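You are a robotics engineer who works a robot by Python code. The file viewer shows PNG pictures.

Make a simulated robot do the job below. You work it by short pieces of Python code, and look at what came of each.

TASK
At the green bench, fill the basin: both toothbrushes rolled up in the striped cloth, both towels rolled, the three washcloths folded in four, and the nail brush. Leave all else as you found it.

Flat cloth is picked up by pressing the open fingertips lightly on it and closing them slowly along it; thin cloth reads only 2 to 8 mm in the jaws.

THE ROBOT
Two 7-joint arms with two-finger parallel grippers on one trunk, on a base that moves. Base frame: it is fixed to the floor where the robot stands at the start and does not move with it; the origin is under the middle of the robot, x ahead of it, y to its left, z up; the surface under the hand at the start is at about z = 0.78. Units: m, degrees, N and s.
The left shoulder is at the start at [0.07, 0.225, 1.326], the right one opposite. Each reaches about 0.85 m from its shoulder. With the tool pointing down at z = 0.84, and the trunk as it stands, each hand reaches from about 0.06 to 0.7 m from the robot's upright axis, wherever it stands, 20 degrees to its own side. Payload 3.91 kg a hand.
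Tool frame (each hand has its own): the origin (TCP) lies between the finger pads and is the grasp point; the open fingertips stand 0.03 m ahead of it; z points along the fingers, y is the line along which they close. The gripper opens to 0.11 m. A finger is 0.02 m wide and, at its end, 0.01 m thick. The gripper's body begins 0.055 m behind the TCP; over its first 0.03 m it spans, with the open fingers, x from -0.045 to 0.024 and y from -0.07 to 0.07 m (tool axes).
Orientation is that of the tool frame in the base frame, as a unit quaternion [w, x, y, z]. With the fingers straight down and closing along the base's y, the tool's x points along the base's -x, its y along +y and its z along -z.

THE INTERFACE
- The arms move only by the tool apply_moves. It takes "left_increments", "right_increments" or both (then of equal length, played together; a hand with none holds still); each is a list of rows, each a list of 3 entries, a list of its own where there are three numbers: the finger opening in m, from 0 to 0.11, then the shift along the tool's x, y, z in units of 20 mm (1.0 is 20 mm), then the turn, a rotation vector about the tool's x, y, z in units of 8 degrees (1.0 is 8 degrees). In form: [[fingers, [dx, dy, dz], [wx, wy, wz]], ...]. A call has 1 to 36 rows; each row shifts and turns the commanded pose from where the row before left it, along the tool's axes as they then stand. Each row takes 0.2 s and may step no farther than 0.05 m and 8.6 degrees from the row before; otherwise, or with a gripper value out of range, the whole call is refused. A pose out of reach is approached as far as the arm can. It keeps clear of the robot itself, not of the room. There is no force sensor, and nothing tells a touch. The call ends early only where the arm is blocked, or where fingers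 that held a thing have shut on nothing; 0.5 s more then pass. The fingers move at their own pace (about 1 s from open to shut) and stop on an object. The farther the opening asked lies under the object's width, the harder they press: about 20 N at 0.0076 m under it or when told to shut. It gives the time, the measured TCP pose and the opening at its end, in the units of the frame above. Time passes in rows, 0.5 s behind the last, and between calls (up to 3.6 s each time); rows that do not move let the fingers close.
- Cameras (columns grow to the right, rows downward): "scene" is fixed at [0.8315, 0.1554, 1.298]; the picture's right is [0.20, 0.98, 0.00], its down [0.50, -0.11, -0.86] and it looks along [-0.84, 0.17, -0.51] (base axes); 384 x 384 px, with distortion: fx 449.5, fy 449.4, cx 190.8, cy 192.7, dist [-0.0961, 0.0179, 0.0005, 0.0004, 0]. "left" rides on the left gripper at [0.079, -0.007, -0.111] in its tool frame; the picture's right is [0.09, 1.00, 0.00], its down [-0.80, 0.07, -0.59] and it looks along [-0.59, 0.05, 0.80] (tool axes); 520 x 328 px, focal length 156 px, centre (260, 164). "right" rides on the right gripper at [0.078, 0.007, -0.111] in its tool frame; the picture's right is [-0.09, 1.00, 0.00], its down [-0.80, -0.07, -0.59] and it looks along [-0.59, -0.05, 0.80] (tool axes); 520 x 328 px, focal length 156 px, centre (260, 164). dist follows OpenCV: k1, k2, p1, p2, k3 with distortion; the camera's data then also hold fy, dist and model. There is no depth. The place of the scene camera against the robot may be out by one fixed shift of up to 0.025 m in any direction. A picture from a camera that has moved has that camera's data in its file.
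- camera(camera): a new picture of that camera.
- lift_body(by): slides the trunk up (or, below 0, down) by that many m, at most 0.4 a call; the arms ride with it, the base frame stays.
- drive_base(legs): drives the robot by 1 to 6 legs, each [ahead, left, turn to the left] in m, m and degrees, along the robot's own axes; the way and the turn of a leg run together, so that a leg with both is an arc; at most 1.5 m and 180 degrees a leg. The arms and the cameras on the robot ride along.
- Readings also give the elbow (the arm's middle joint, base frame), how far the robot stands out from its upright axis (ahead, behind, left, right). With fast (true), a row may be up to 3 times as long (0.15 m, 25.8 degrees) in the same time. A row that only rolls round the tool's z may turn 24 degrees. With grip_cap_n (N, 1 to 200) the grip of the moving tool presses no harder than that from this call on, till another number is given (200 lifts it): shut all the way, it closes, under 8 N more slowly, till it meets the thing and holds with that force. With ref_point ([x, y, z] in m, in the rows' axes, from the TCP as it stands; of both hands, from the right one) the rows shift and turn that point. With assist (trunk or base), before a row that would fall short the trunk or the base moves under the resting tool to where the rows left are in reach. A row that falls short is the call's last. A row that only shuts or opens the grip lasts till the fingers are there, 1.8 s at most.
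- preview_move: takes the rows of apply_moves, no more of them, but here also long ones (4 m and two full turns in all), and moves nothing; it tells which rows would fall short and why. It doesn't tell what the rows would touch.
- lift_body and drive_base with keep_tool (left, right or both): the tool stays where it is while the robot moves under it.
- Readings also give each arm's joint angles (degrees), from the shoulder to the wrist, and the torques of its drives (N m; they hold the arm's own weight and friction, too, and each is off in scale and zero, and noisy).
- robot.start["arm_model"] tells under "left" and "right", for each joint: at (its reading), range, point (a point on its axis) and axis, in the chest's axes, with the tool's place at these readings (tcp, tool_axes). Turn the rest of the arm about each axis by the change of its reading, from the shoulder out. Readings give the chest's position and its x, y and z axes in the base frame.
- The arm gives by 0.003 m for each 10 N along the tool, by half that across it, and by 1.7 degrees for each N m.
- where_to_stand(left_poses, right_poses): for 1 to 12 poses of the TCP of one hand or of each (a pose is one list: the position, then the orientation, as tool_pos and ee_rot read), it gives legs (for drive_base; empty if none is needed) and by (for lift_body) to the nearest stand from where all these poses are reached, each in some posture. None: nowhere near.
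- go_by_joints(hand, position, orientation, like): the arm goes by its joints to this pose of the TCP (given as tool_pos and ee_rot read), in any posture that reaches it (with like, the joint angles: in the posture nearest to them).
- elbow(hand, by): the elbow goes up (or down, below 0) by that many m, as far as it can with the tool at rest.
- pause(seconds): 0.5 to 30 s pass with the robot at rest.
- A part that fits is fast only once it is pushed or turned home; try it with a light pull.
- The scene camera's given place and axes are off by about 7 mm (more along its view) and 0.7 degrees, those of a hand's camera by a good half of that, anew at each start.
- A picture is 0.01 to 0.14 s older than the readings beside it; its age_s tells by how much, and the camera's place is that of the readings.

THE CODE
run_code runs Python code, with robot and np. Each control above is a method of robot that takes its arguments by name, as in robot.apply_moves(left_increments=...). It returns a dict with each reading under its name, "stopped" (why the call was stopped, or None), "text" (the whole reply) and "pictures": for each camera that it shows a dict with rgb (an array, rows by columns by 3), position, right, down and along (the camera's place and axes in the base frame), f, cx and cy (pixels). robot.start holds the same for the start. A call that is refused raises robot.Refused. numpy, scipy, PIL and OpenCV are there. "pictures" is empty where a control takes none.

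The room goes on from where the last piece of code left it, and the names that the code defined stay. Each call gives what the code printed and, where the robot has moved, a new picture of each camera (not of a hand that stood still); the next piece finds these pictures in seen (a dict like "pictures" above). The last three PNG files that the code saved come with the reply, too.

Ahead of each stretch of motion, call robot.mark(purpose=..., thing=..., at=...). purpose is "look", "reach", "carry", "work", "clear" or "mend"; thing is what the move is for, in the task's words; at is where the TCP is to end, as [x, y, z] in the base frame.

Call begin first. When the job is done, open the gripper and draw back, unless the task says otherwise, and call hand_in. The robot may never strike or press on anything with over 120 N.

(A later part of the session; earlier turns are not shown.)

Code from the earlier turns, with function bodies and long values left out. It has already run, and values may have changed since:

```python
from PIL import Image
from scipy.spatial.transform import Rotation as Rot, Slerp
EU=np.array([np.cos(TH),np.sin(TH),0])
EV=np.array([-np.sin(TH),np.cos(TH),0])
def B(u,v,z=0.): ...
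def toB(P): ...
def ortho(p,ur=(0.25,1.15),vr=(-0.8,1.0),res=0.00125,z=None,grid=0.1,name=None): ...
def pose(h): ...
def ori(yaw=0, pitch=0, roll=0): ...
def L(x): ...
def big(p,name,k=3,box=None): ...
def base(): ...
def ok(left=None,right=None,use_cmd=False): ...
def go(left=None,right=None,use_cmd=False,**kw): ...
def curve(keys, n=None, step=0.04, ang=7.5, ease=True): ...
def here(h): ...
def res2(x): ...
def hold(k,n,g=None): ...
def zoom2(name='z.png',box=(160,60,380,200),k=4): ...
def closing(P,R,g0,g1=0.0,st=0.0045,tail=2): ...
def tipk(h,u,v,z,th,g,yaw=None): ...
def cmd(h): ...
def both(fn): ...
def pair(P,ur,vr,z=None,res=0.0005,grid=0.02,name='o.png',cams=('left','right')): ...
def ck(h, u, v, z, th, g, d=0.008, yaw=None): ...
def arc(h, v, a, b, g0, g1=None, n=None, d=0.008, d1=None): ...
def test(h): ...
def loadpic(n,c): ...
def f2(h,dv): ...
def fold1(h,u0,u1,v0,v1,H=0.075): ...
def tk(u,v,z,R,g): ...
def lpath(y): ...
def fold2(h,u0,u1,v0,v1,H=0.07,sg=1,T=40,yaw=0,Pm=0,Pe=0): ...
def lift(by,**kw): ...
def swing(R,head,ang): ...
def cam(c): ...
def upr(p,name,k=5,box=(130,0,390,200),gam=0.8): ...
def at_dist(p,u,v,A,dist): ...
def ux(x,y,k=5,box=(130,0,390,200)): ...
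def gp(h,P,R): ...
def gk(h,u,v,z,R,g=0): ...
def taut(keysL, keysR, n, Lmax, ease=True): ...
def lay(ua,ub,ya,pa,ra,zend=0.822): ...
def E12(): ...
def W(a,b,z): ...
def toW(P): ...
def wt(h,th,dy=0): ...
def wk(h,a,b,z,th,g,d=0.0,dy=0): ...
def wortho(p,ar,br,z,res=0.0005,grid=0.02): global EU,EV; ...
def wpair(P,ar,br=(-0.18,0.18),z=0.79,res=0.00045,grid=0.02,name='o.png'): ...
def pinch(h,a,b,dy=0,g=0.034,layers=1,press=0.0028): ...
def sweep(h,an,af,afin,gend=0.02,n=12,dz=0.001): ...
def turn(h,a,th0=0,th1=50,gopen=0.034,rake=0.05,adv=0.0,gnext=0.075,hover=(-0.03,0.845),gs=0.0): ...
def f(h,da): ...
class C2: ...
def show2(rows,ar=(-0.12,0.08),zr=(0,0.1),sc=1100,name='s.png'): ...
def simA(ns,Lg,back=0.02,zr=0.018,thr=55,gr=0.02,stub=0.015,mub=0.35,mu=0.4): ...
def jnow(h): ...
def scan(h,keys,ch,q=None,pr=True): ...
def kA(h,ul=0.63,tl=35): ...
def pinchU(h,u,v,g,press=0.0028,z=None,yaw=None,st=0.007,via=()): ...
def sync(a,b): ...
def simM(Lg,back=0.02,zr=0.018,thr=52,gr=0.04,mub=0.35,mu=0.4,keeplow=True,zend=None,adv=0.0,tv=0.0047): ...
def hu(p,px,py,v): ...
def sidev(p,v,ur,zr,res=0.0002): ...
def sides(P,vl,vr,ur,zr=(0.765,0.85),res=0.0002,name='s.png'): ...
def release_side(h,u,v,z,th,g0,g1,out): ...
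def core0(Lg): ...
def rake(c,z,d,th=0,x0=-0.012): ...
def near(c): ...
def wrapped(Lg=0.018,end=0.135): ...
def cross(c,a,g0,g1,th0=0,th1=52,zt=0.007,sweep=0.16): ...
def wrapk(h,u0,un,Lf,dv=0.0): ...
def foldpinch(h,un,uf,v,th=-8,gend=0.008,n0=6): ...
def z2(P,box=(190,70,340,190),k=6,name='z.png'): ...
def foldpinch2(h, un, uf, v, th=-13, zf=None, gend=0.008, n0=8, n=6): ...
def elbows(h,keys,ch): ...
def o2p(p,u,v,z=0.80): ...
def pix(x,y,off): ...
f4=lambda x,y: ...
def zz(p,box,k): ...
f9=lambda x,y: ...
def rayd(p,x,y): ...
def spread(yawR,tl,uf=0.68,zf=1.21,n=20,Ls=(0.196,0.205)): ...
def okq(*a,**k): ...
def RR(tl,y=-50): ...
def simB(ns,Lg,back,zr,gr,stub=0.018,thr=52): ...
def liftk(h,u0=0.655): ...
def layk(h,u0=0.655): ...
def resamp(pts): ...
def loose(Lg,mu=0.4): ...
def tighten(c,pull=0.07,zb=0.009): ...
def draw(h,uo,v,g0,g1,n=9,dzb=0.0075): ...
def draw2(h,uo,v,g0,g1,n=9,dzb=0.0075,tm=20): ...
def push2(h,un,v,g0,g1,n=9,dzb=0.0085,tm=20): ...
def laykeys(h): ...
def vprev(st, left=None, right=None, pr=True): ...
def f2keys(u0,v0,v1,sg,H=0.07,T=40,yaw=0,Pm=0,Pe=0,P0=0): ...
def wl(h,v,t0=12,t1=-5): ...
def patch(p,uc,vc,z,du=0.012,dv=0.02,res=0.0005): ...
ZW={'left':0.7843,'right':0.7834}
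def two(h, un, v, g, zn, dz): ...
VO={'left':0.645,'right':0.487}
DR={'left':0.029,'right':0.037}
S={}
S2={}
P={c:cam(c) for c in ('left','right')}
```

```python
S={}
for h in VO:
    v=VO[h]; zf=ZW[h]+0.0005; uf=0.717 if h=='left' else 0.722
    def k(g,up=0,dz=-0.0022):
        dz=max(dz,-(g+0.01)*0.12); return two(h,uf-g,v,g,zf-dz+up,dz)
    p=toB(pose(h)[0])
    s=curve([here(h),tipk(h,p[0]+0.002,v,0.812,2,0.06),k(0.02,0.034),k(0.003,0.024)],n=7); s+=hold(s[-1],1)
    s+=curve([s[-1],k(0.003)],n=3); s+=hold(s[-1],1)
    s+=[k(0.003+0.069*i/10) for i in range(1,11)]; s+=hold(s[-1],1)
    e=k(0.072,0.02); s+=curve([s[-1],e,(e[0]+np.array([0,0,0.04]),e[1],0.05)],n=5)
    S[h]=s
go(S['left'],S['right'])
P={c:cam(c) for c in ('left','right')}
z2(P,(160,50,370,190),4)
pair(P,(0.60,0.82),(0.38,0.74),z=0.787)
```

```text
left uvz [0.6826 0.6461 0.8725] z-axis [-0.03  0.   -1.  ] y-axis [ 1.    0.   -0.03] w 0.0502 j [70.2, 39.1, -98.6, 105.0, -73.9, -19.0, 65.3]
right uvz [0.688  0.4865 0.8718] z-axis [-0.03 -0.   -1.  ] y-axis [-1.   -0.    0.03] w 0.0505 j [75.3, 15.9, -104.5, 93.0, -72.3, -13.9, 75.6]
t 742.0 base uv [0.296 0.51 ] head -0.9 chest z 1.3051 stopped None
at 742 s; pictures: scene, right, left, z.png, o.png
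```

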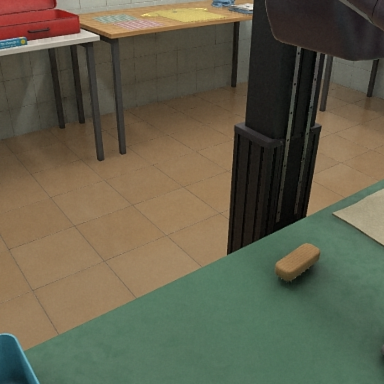

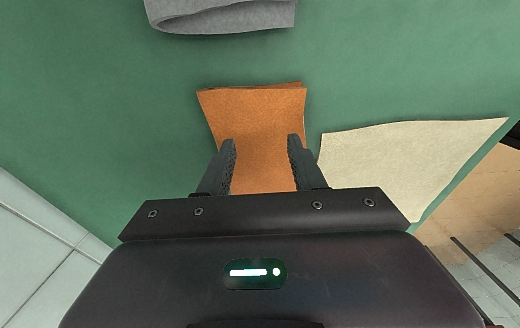

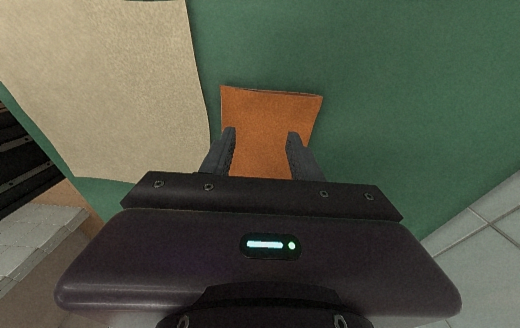

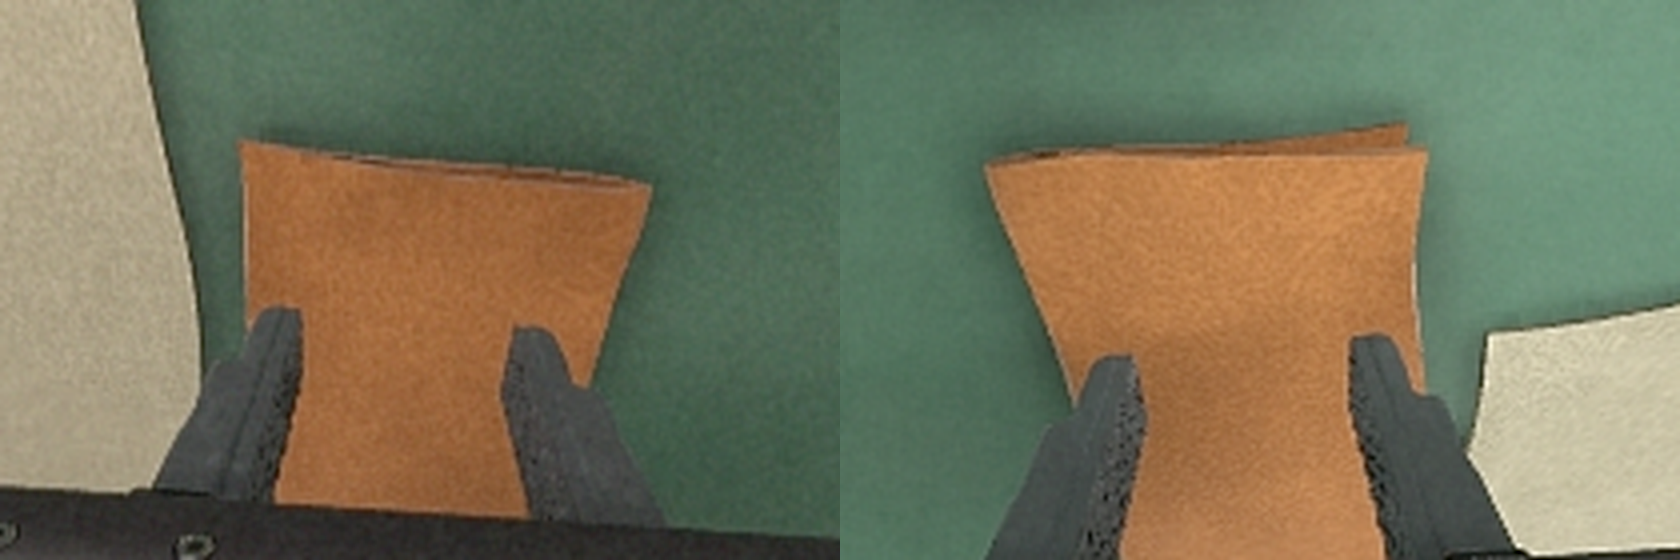

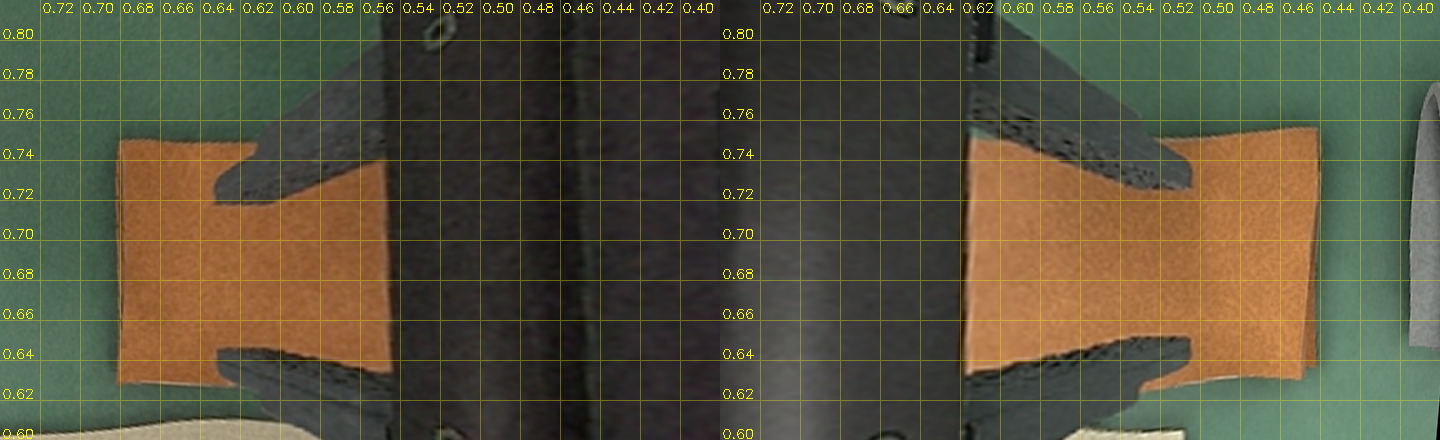

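```python
UO2=0.689
sl=curve([here('left'),tipk('left',0.685,0.74,0.875,4,0.05),tipk('left',0.68,0.82,0.90,8,0.05)],n=10)
sr=hold(here('right'),1)+curve([here('right'),tk(0.689,0.56,0.89,ori(50),0.042),tk(UO2,0.658,0.862,ori(0),0.036)],n=15)
robot.mark(purpose='reach',thing='orange washcloth',at=L(B(UO2,0.658,0.814)))
k0=tk(UO2,0.658,0.8139,ori(0),0.036)
print(ok(sl,sr+[k0]+f2keys(UO2,0.658,0.502,-1)[2:]))
```

```text
True
at 742 s; pictures: scene
```

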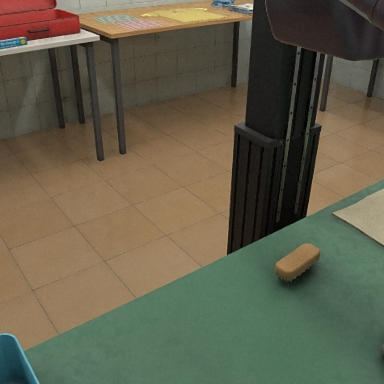

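```python
go(sl,sr)
P={c:cam(c) for c in ('left','right')}
pair(P,(0.60,0.80),(0.40,0.74),z=0.787,res=0.0004)
```

```text
left uvz [0.676  0.8195 0.9296] z-axis [ 0.14 -0.   -0.99] y-axis [0.99 0.   0.14] w 0.0502 j [75.9, 77.1, -98.8, 121.2, -65.8, -19.6, 41.2]
right uvz [0.6893 0.6574 0.891 ] z-axis [-0. -0. -1.] y-axis [ 0.  1. -0.] w 0.0354 j [76.1, -16.5, -104.5, 63.5, -74.8, -7.4, 170.0]
t 746.3 base uv [0.296 0.51 ] head -0.9 chest z 1.3066 stopped None
at 746 s; pictures: scene, right, left, o.png
```

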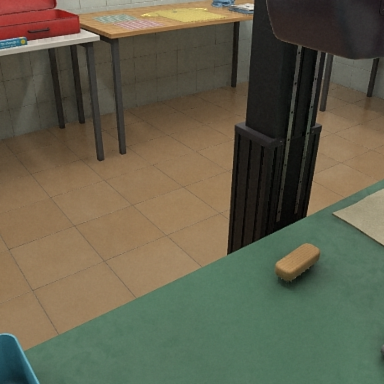

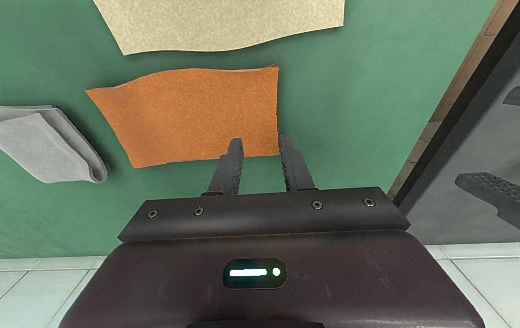

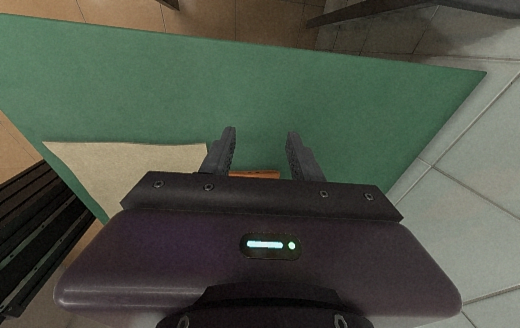

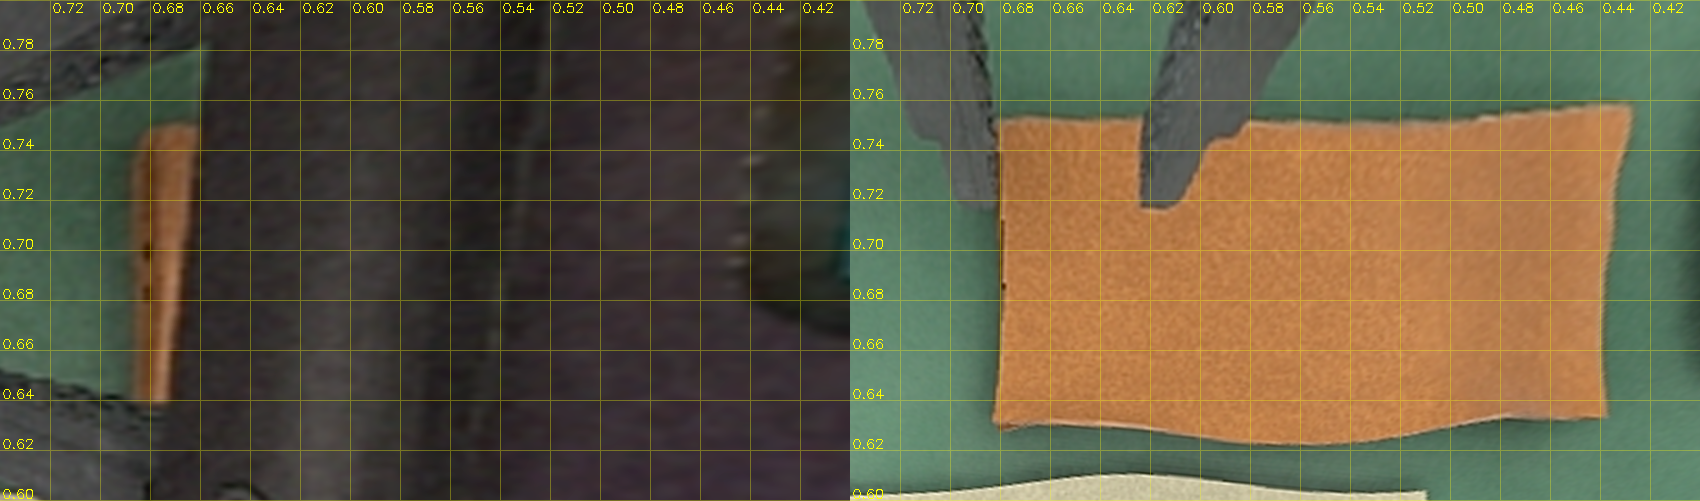

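```python
k0=tk(0.690,0.655,0.8136,ori(0),0.037)
s=curve([here('right'),k0],n=4)+hold(k0,1)+closing(k0[0],k0[1],0.037,0,0.0065,3)
go(None,s)
P={c:cam(c) for c in ('left','right')}
big(P['right'],'z.png',5,(60,40,340,190))
ortho(P['right'],(0.60,0.80),(0.40,0.74),z=0.787,res=0.0004,grid=0.02,name='o.png');
```

```text
left uvz [0.676  0.8195 0.9295] z-axis [ 0.14 -0.   -0.99] y-axis [ 0.99 -0.    0.14] w 0.0502 j [76.0, 77.2, -98.7, 121.3, -66.0, -19.5, 41.3]
right uvz [0.6903 0.6551 0.8443] z-axis [-0.  0. -1.] y-axis [-0.01  1.    0.  ] w 0.0 j [69.4, -17.0, -105.4, 57.0, -71.3, -11.6, 163.6]
t 750.6 base uv [0.296 0.51 ] head -0.9 chest z 1.3051 stopped None
at 751 s; pictures: scene, right, z.png, o.png
```

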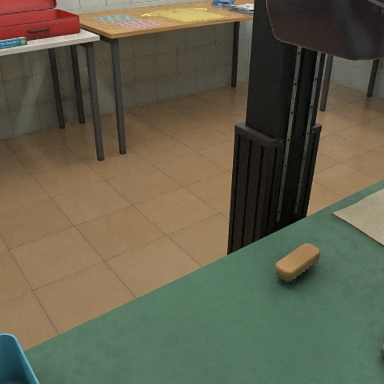

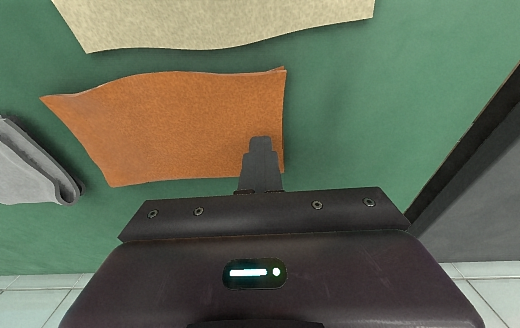

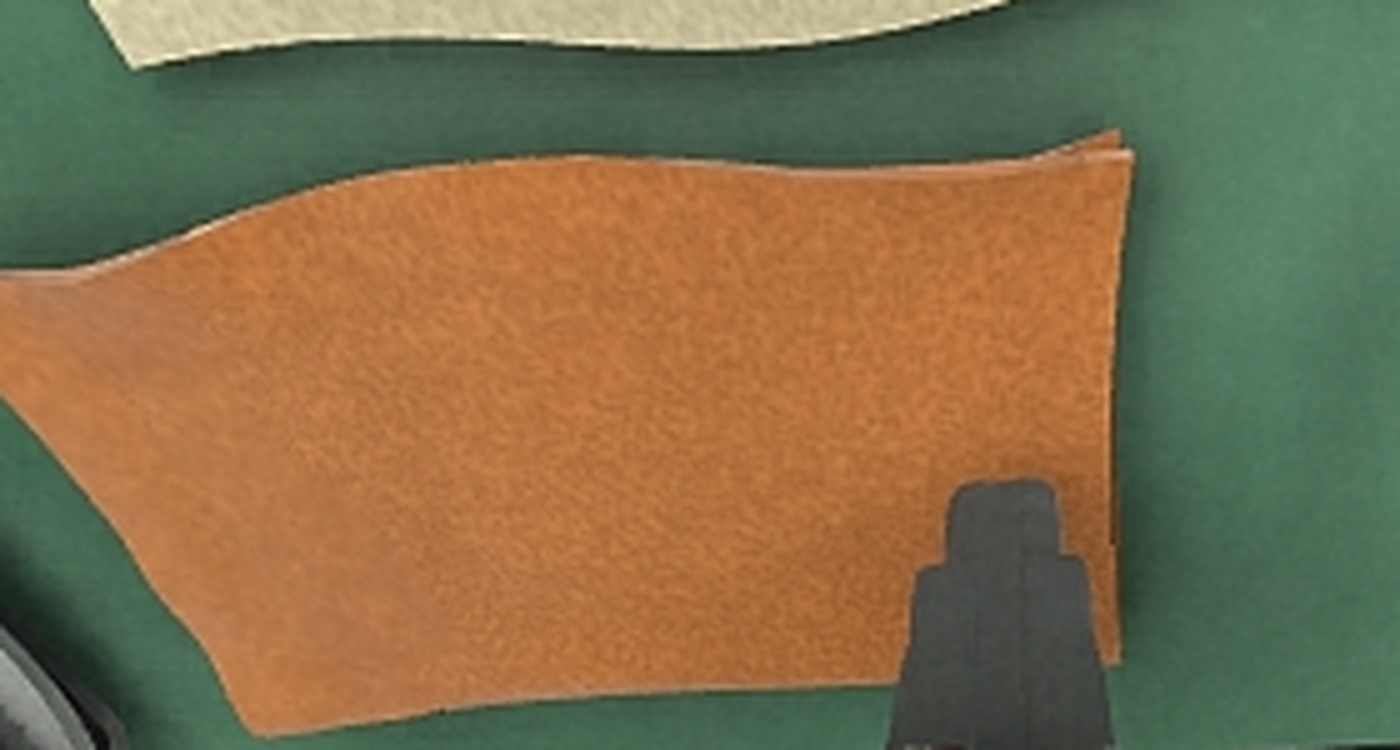

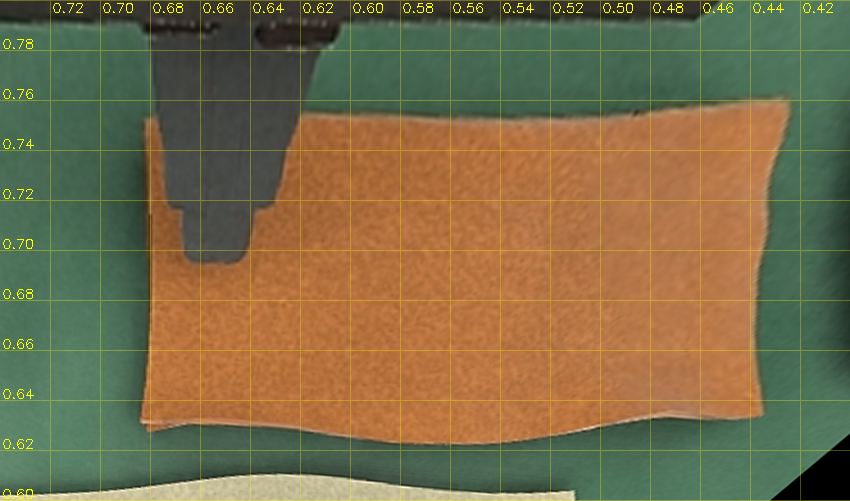

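```python
k0=tk(0.690,0.655,0.7836,ori(0),0.037)
k1=tk(0.690,0.655,0.803,ori(0),0.037)
s=[(a,b,0.037) for a,b,_ in curve([here('right'),k1],n=3)]+curve([k1,k0],n=3)+hold(k0,1)+closing(k0[0],k0[1],0.037,0,0.0065,3)
robot.mark(purpose='mend',thing='orange washcloth',at=L(k0[0]))
go(None,s)
P={c:cam(c) for c in ('left','right')}
big(P['right'],'z.png',5,(60,40,340,190))
ortho(P['right'],(0.60,0.80),(0.40,0.74),z=0.787,res=0.0004,grid=0.02,name='o.png');
```

```text
left uvz [0.6758 0.8194 0.9297] z-axis [ 0.14 -0.   -0.99] y-axis [ 0.99 -0.    0.14] w 0.0502 j [75.9, 77.0, -98.8, 121.1, -65.9, -19.5, 41.2]
right uvz [0.6898 0.6556 0.8166] z-axis [-0.  0. -1.] y-axis [0.01 1.   0.  ] w 0.0086 j [63.4, -18.2, -102.9, 50.1, -70.3, -16.6, 157.7]
t 754.6 base uv [0.296 0.51 ] head -0.9 chest z 1.3059 stopped None
at 755 s; pictures: scene, right, z.png, o.png
```

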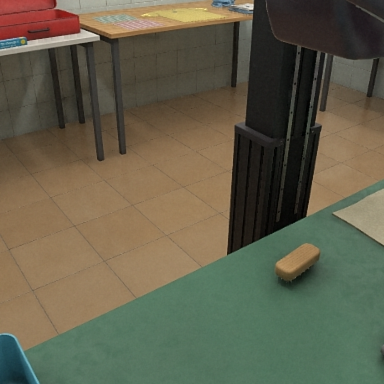

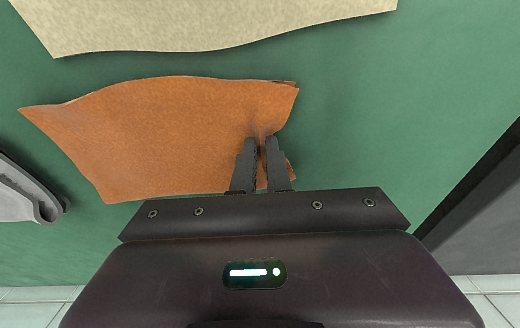

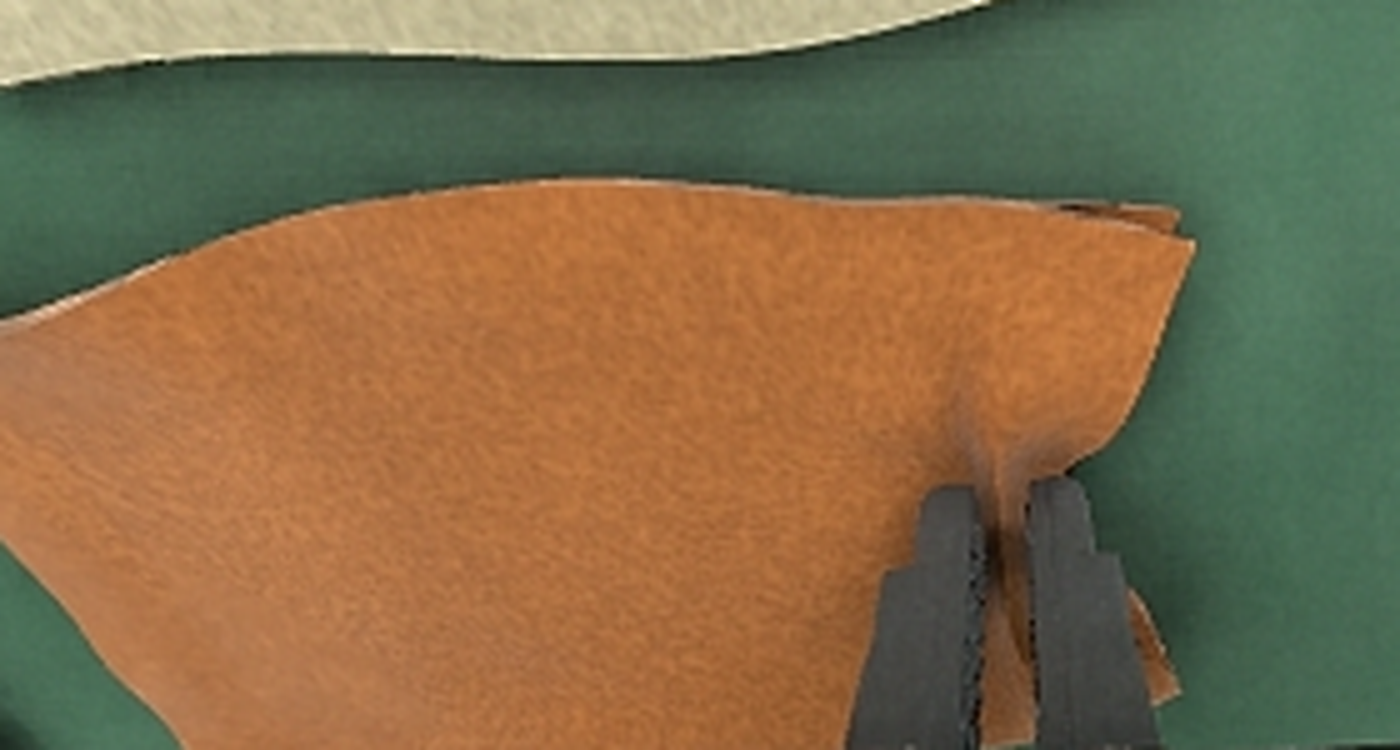

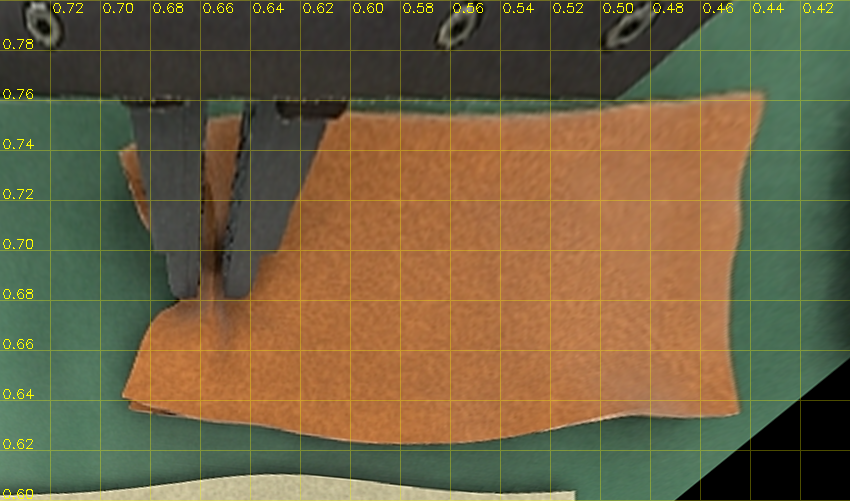

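```python
s1,s2=fold2('right',0.690,0.692,0.655,0.499,sg=-1,H=0.068)
robot.mark(purpose='work',thing='orange washcloth',at=L(s1[-1][0]))
print(ok(None,s1+s2,True))
go(None,s1[:13],use_cmd=True)
P={c:cam(c) for c in ('left','right')}
big(P['right'],'z.png',6,(150,40,370,190))
ortho(P['right'],(0.60,0.80),(0.40,0.64),z=0.787,res=0.0003,grid=0.02,name='o.png');
```

```text
True
left uvz [0.676  0.8193 0.9297] z-axis [ 0.14 -0.   -0.99] y-axis [ 0.99 -0.    0.14] w 0.0502 j [75.9, 77.3, -98.8, 121.1, -65.7, -19.4, 40.9]
right uvz [0.6907 0.4848 0.8402] z-axis [ 0.01  0.61 -0.79] y-axis [-0.    0.79  0.61] w 0.0073 j [54.9, 41.6, -94.1, 97.5, -36.5, -2.5, 131.4]
t 757.7 base uv [0.296 0.51 ] head -0.9 chest z 1.3059 stopped None
at 758 s; pictures: scene, right, z.png, o.png
```

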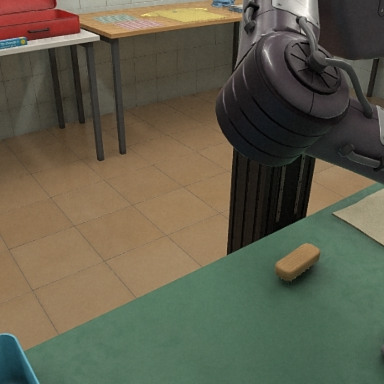

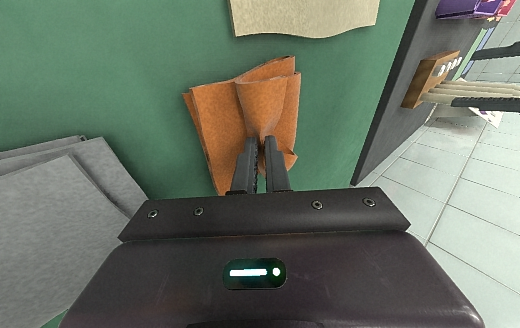

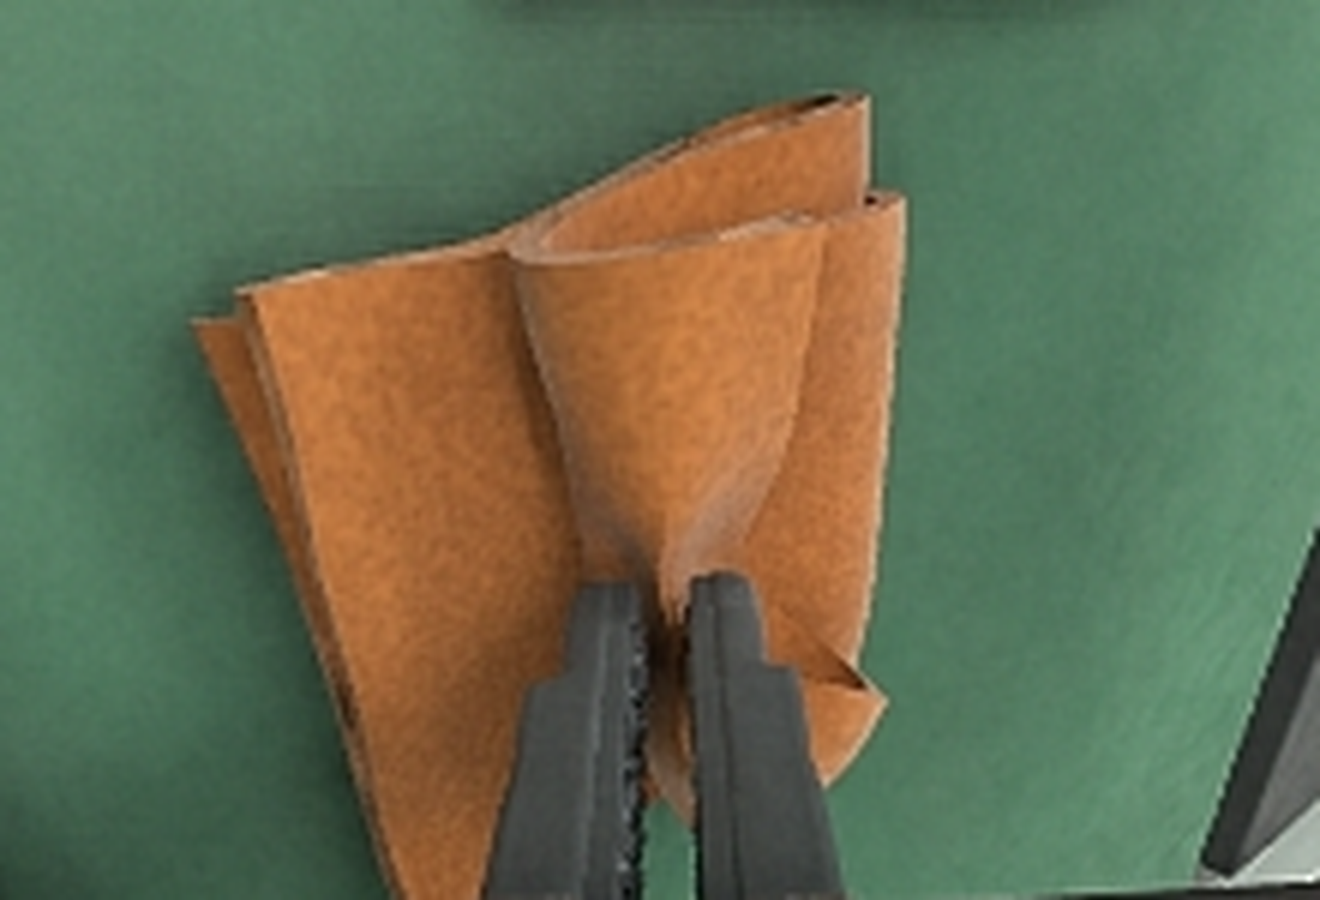

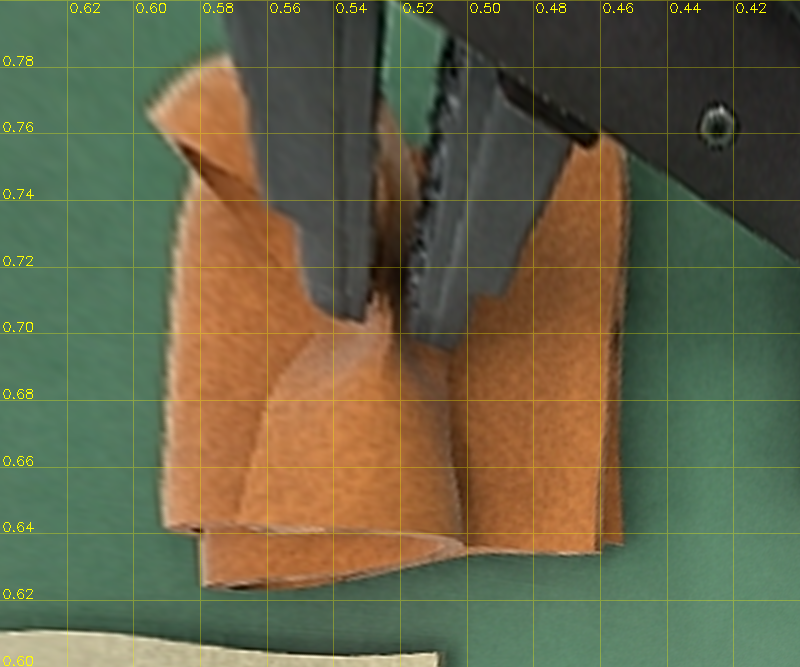

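```python
Rt=lambda t,p=0:Rot.from_rotvec(np.radians(t)*EU)*Rot.from_rotvec(-np.radians(p)*EV)*ori(0)
s=curve([cmd('right'),tk(0.692,0.497,0.812,Rt(42),0)],n=2)
s+=hold(s[-1],1)+hold(s[-1],2,0.024)
s+=curve([s[-1],tk(0.692,0.468,0.817,Rt(38),0.024),tk(0.692,0.462,0.845,Rt(25,4),0.03),tk(0.692,0.50,0.868,Rt(8,6),0.03)],n=10)
robot.mark(purpose='clear',thing='orange washcloth',at=L(s[-1][0]))
go(None,s,use_cmd=True)
P={c:cam(c) for c in ('left','right')}
big(P['right'],'z.png',6,(150,40,370,190))
ortho(P['right'],(0.60,0.80),(0.40,0.64),z=0.792,res=0.0003,grid=0.02,name='o.png');
```

```text
left uvz [0.6756 0.8195 0.9299] z-axis [ 0.14 -0.   -0.99] y-axis [ 0.99 -0.    0.14] w 0.0502 j [75.9, 77.4, -98.8, 121.2, -65.8, -19.4, 41.0]
right uvz [0.6867 0.4958 0.8979] z-axis [ 0.11  0.14 -0.98] y-axis [0.   0.99 0.14] w 0.03 j [68.4, 24.7, -94.2, 103.6, -71.2, -26.3, 163.5]
t 762.3 base uv [0.296 0.51 ] head -0.9 chest z 1.3058 stopped None
at 762 s; pictures: scene, right, z.png, o.png
```

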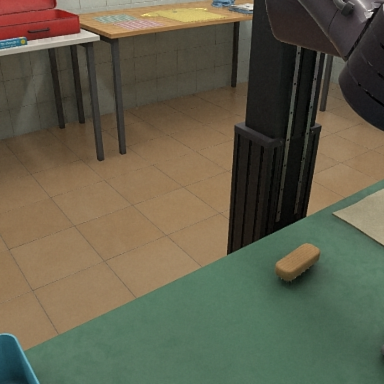

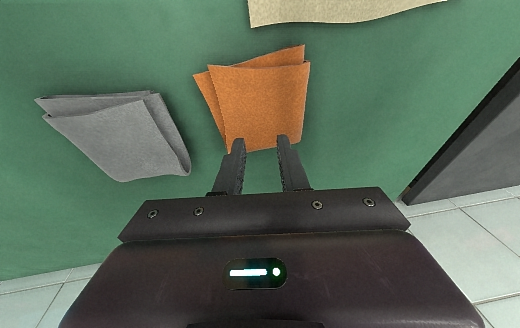

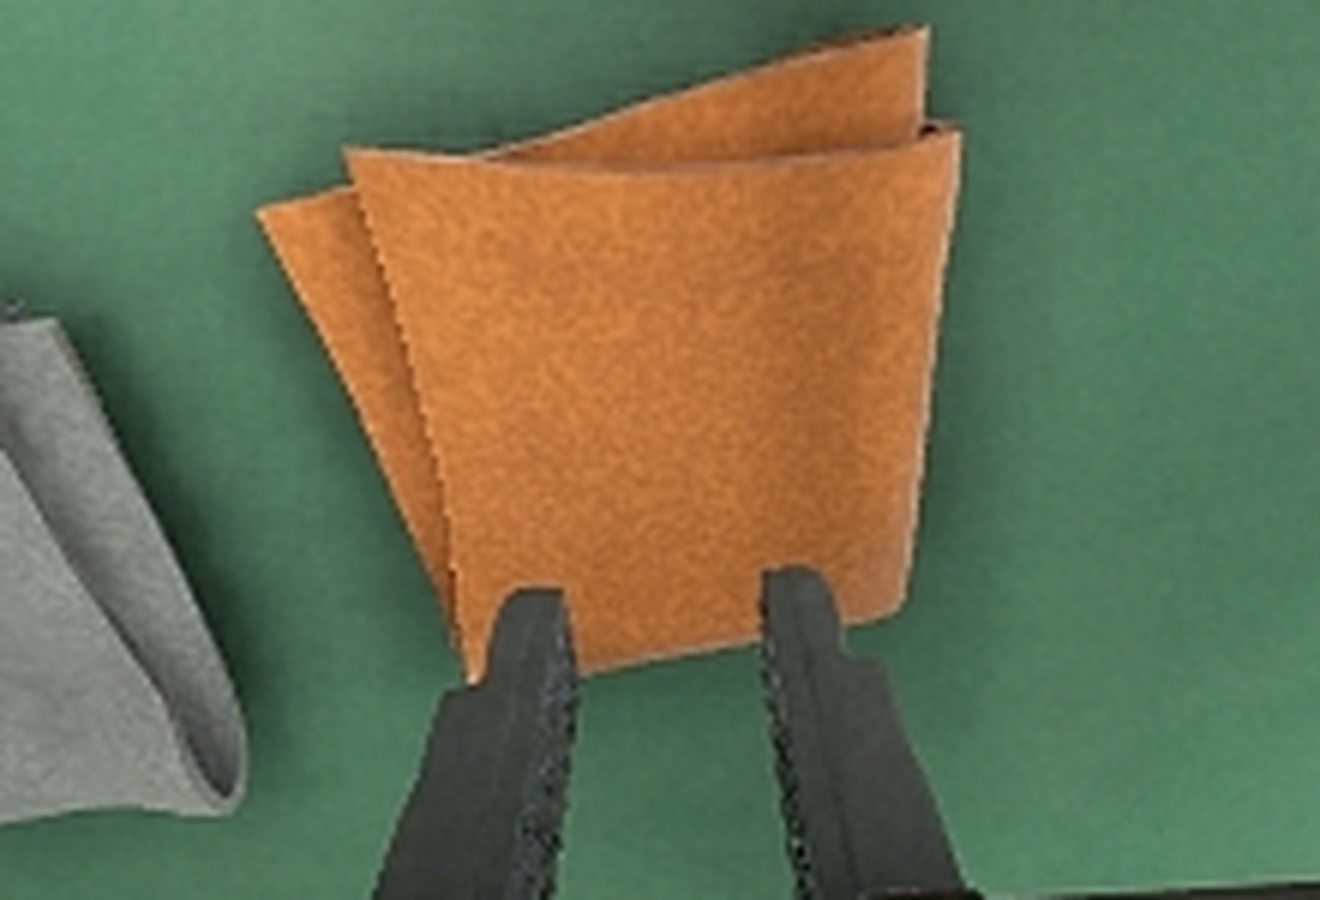

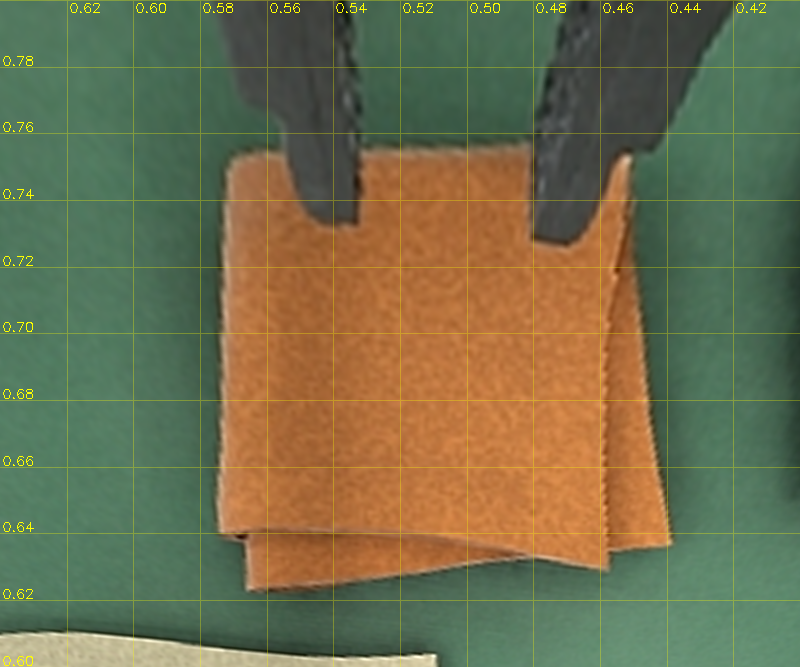

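```python
Rs=lambda t,p=0:Rot.from_rotvec(np.radians(t)*EU)*Rot.from_rotvec(-np.radians(p)*EV)*ori(0)   # t>0: fingers point left, left finger higher
sr=curve([here('right'),tk(0.70,0.38,0.875,Rs(8,4),0.04),tk(0.705,0.28,0.862,Rs(10,0),0.045)],n=13)
sl=hold(here('left'),1)+curve([here('left'),tk(0.685,0.70,0.885,ori(-45,0),0.046),tk(0.692,0.562,0.862,Rs(-10,0),0.042)],n=15)
robot.mark(purpose='reach',thing='orange and grey washcloths',at=L(B(0.692,0.55,0.818)))
print(ok(sl+[tk(0.692,0.562,0.785,Rs(-12),0.04)],sr+hold(sr[-1],3)+[tk(0.705,0.28,0.785,Rs(12),0.04)]))
go(sl,sr)
P={c:cam(c) for c in ('left','right')}
a=ortho(P['left'],(0.60,0.82),(0.42,0.62),z=0.792,res=0.0003,grid=0.02); b=ortho(P['right'],(0.60,0.82),(0.22,0.44),z=0.792,res=0.0003,grid=0.02)
Image.fromarray(np.hstack([a,b])).save('o.png'); z2(P,(170,40,370,190),4)
```

```text
True
left uvz [0.6931 0.5675 0.8914] z-axis [-0.   -0.17 -0.99] y-axis [ 0.    0.99 -0.17] w 0.041 j [70.1, 33.9, -95.8, 104.2, -67.6, -16.6, 156.7]
right uvz [0.7059 0.2752 0.8912] z-axis [-0.    0.18 -0.98] y-axis [0.   0.98 0.18] w 0.044 j [69.7, 59.9, -94.5, 105.9, -64.0, -8.3, 131.5]
t 767.0 base uv [0.296 0.51 ] head -0.9 chest z 1.3055 stopped None
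at 767 s; pictures: scene, right, left, o.png, z.png
```

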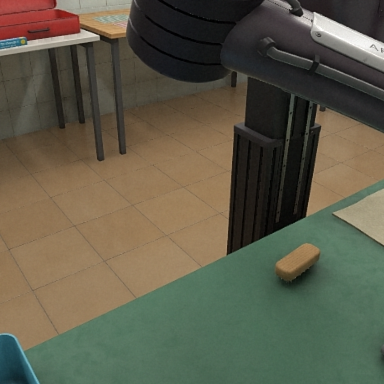

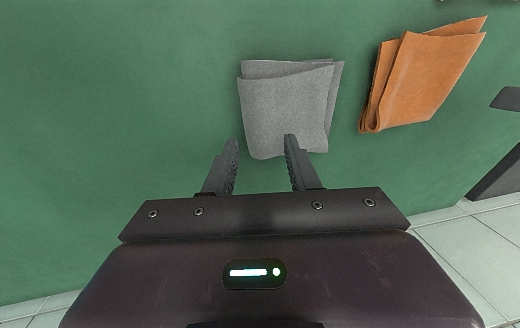

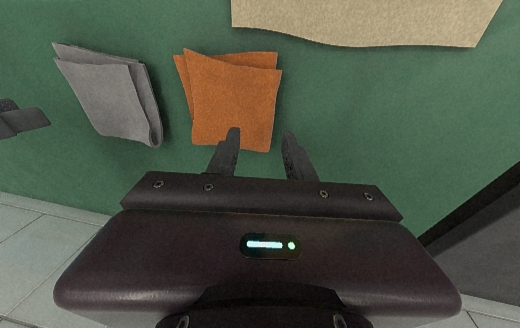

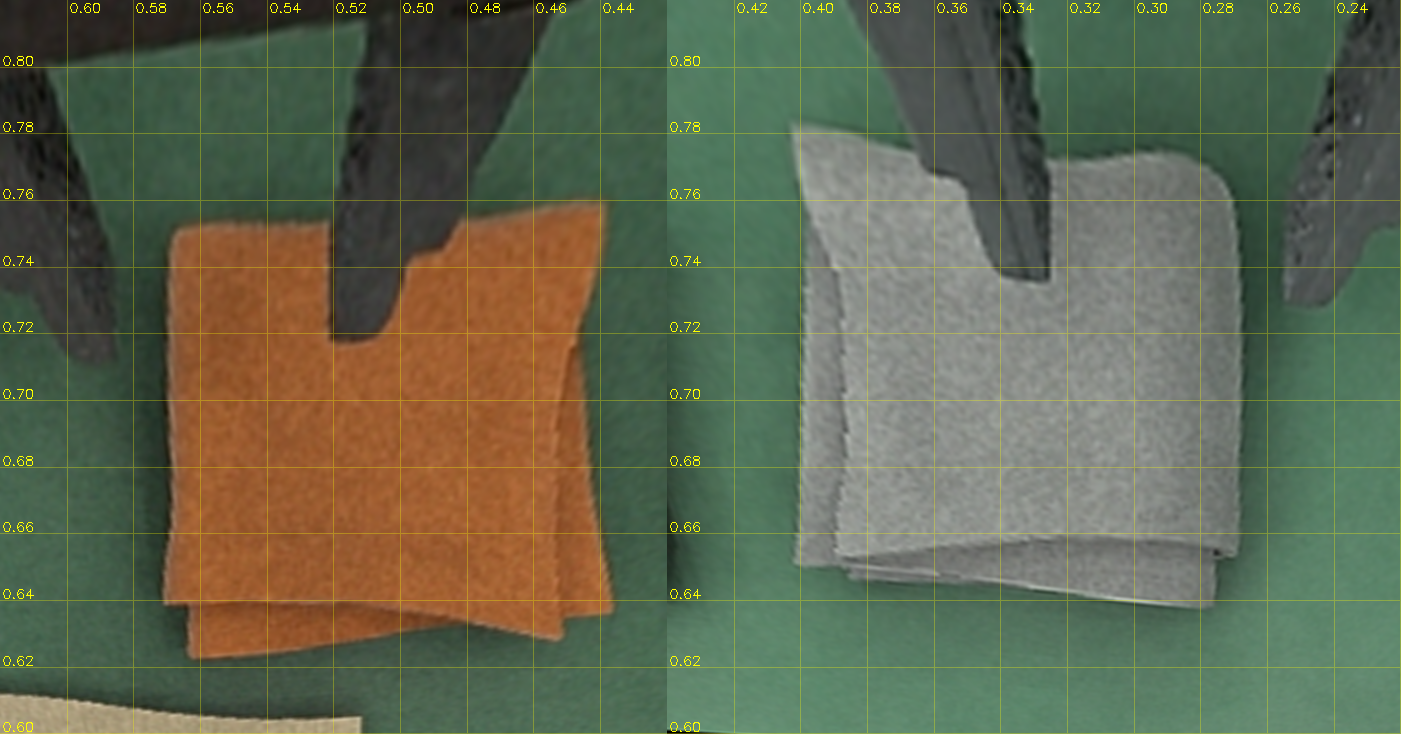

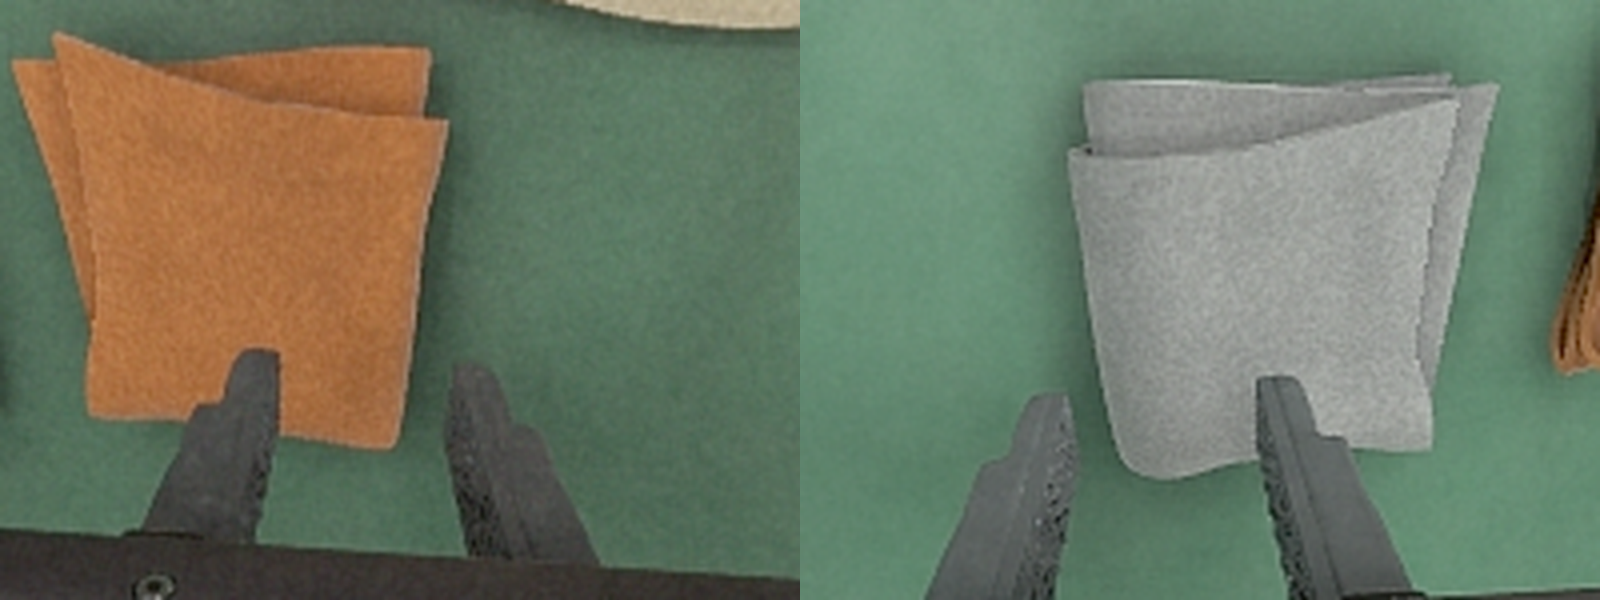

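```python
def spine(h,u,vin,sg,g=0.042,t=11.5,zin=None,n=6,gend=0.012,yaw=0):
    # inner finger's inner face at vin (static); outer finger on side sg (+1 left)
    zin=ZW[h]+0.0055 if zin is None else zin; s_,c=np.sin(np.radians(t)),np.cos(np.radians(t))
    R=Rot.from_rotvec(np.radians(-sg*t)*EU)*ori(yaw)
    k=lambda gi,dz=0:tk(u,vin+sg*gi/2*c,zin-(gi/2+0.005)*s_+dz,R,gi)
    s=curve([here(h),k(g,0.03),k(g)],n=7); s+=hold(s[-1],1)
    s+=[k(g+(gend-g)*i/n,-0.0015*i/n) for i in range(1,n+1)]
    return s+hold(s[-1],3,0.0)
S={'left':spine('left',0.690,0.536,1),'right':spine('right',0.708,0.303,-1,g=0.043)}
go(S['left'],S['right'])
P={c:cam(c) for c in ('left','right')}
z2(P,(150,40,370,190),4)
```

```text
left uvz [0.6904 0.5478 0.8195] z-axis [ 0.01 -0.2  -0.98] y-axis [-0.    0.98 -0.2 ] w 0.01 j [62.9, 29.1, -99.6, 93.9, -56.8, -19.6, 148.5]
right uvz [0.7088 0.2905 0.8186] z-axis [ 0.    0.2  -0.98] y-axis [-0.01  0.98  0.2 ] w 0.0143 j [61.6, 53.1, -96.3, 95.4, -54.6, -10.3, 125.3]
t 770.5 base uv [0.296 0.51 ] head -0.9 chest z 1.3051 stopped None
at 771 s; pictures: scene, right, left, z.png
```

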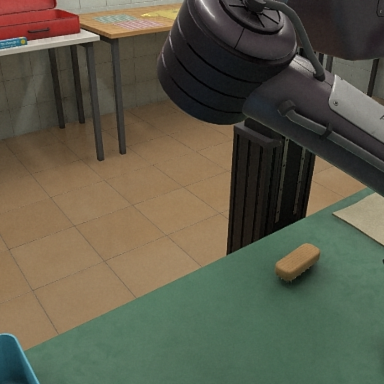

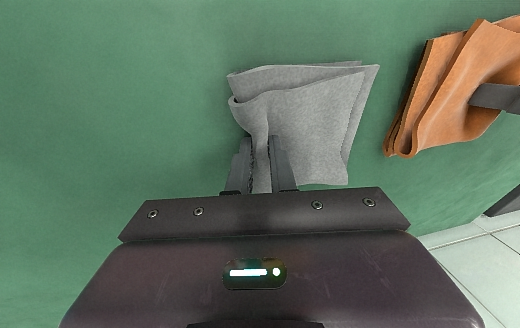

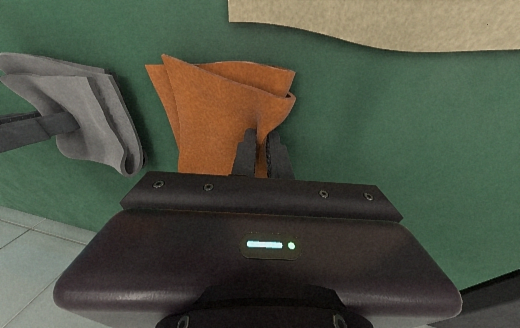

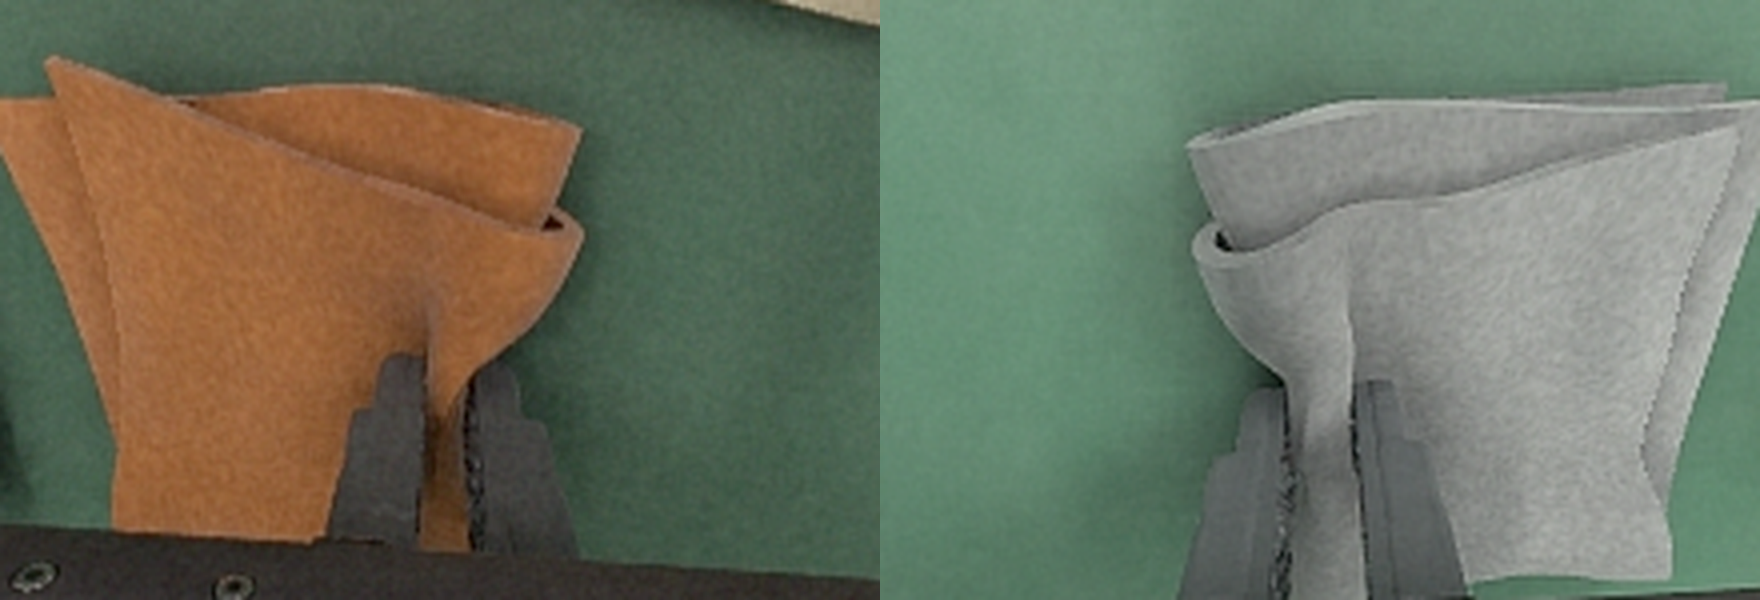

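```python
def rel(k,st):
    # pose k as wanted at stand st -> the same pose relative to the body at the present stand
    bu,bv,hd=base(); Rz=Rot.from_euler('z',hd-st[2],degrees=True)
    return (Rz.apply(k[0]-B(st[0],st[1],0))+B(bu,bv,0),Rz*k[1],k[2])
STB=(0.03,-0.17,-20); VW={'left':-0.305,'right':-0.457}
S={}
for h,u,v,sg in (('left',0.690,0.542,1),('right',0.708,0.297,-1)):
    e=rel(tipk(h,0.44,VW[h],1.01,14,0),STB); print(h,toB(e[0]).round(3))
    S[h]=curve([here(h)[:2]+(0,),tk(u,v-sg*0.008,0.83,Rs(-sg*8),0),tk(u+0.005,v-sg*0.012,0.915,ori(-sg*8,3),0),e],n=24)
robot.mark(purpose='carry',thing='orange and grey washcloths',at=L(B(0.53,-0.305,0.83)))
print(ok(S['left'],S['right']))
```

```text
left [0.721 0.515 1.039]
right [0.771 0.371 1.039]
True
at 771 s; pictures: scene
```

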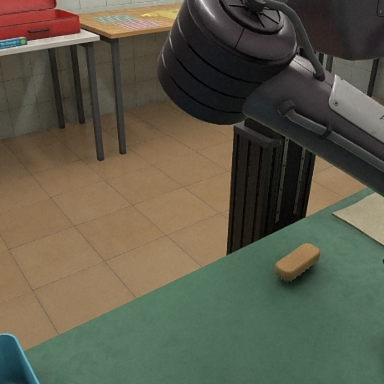

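```python
go(S['left'],S['right'])
P={c:cam(c) for c in ('left','right')}
z2(P,(150,40,370,190),4)
```

```text
left uvz [0.7223 0.514  1.0352] z-axis [ 0.22  0.08 -0.97] y-axis [0.92 0.32 0.24] w 0.0092 j [114.7, 6.9, -116.5, 109.1, -67.2, 3.8, 119.4]
right uvz [0.7713 0.3695 1.0344] z-axis [ 0.22  0.08 -0.97] y-axis [-0.92 -0.31 -0.24] w 0.0097 j [104.1, 41.6, -109.4, 113.1, -68.1, -5.0, 51.0]
t 775.8 base uv [0.296 0.51 ] head -0.9 chest z 1.3057 stopped None
at 777 s; pictures: scene, right, left, z.png
```

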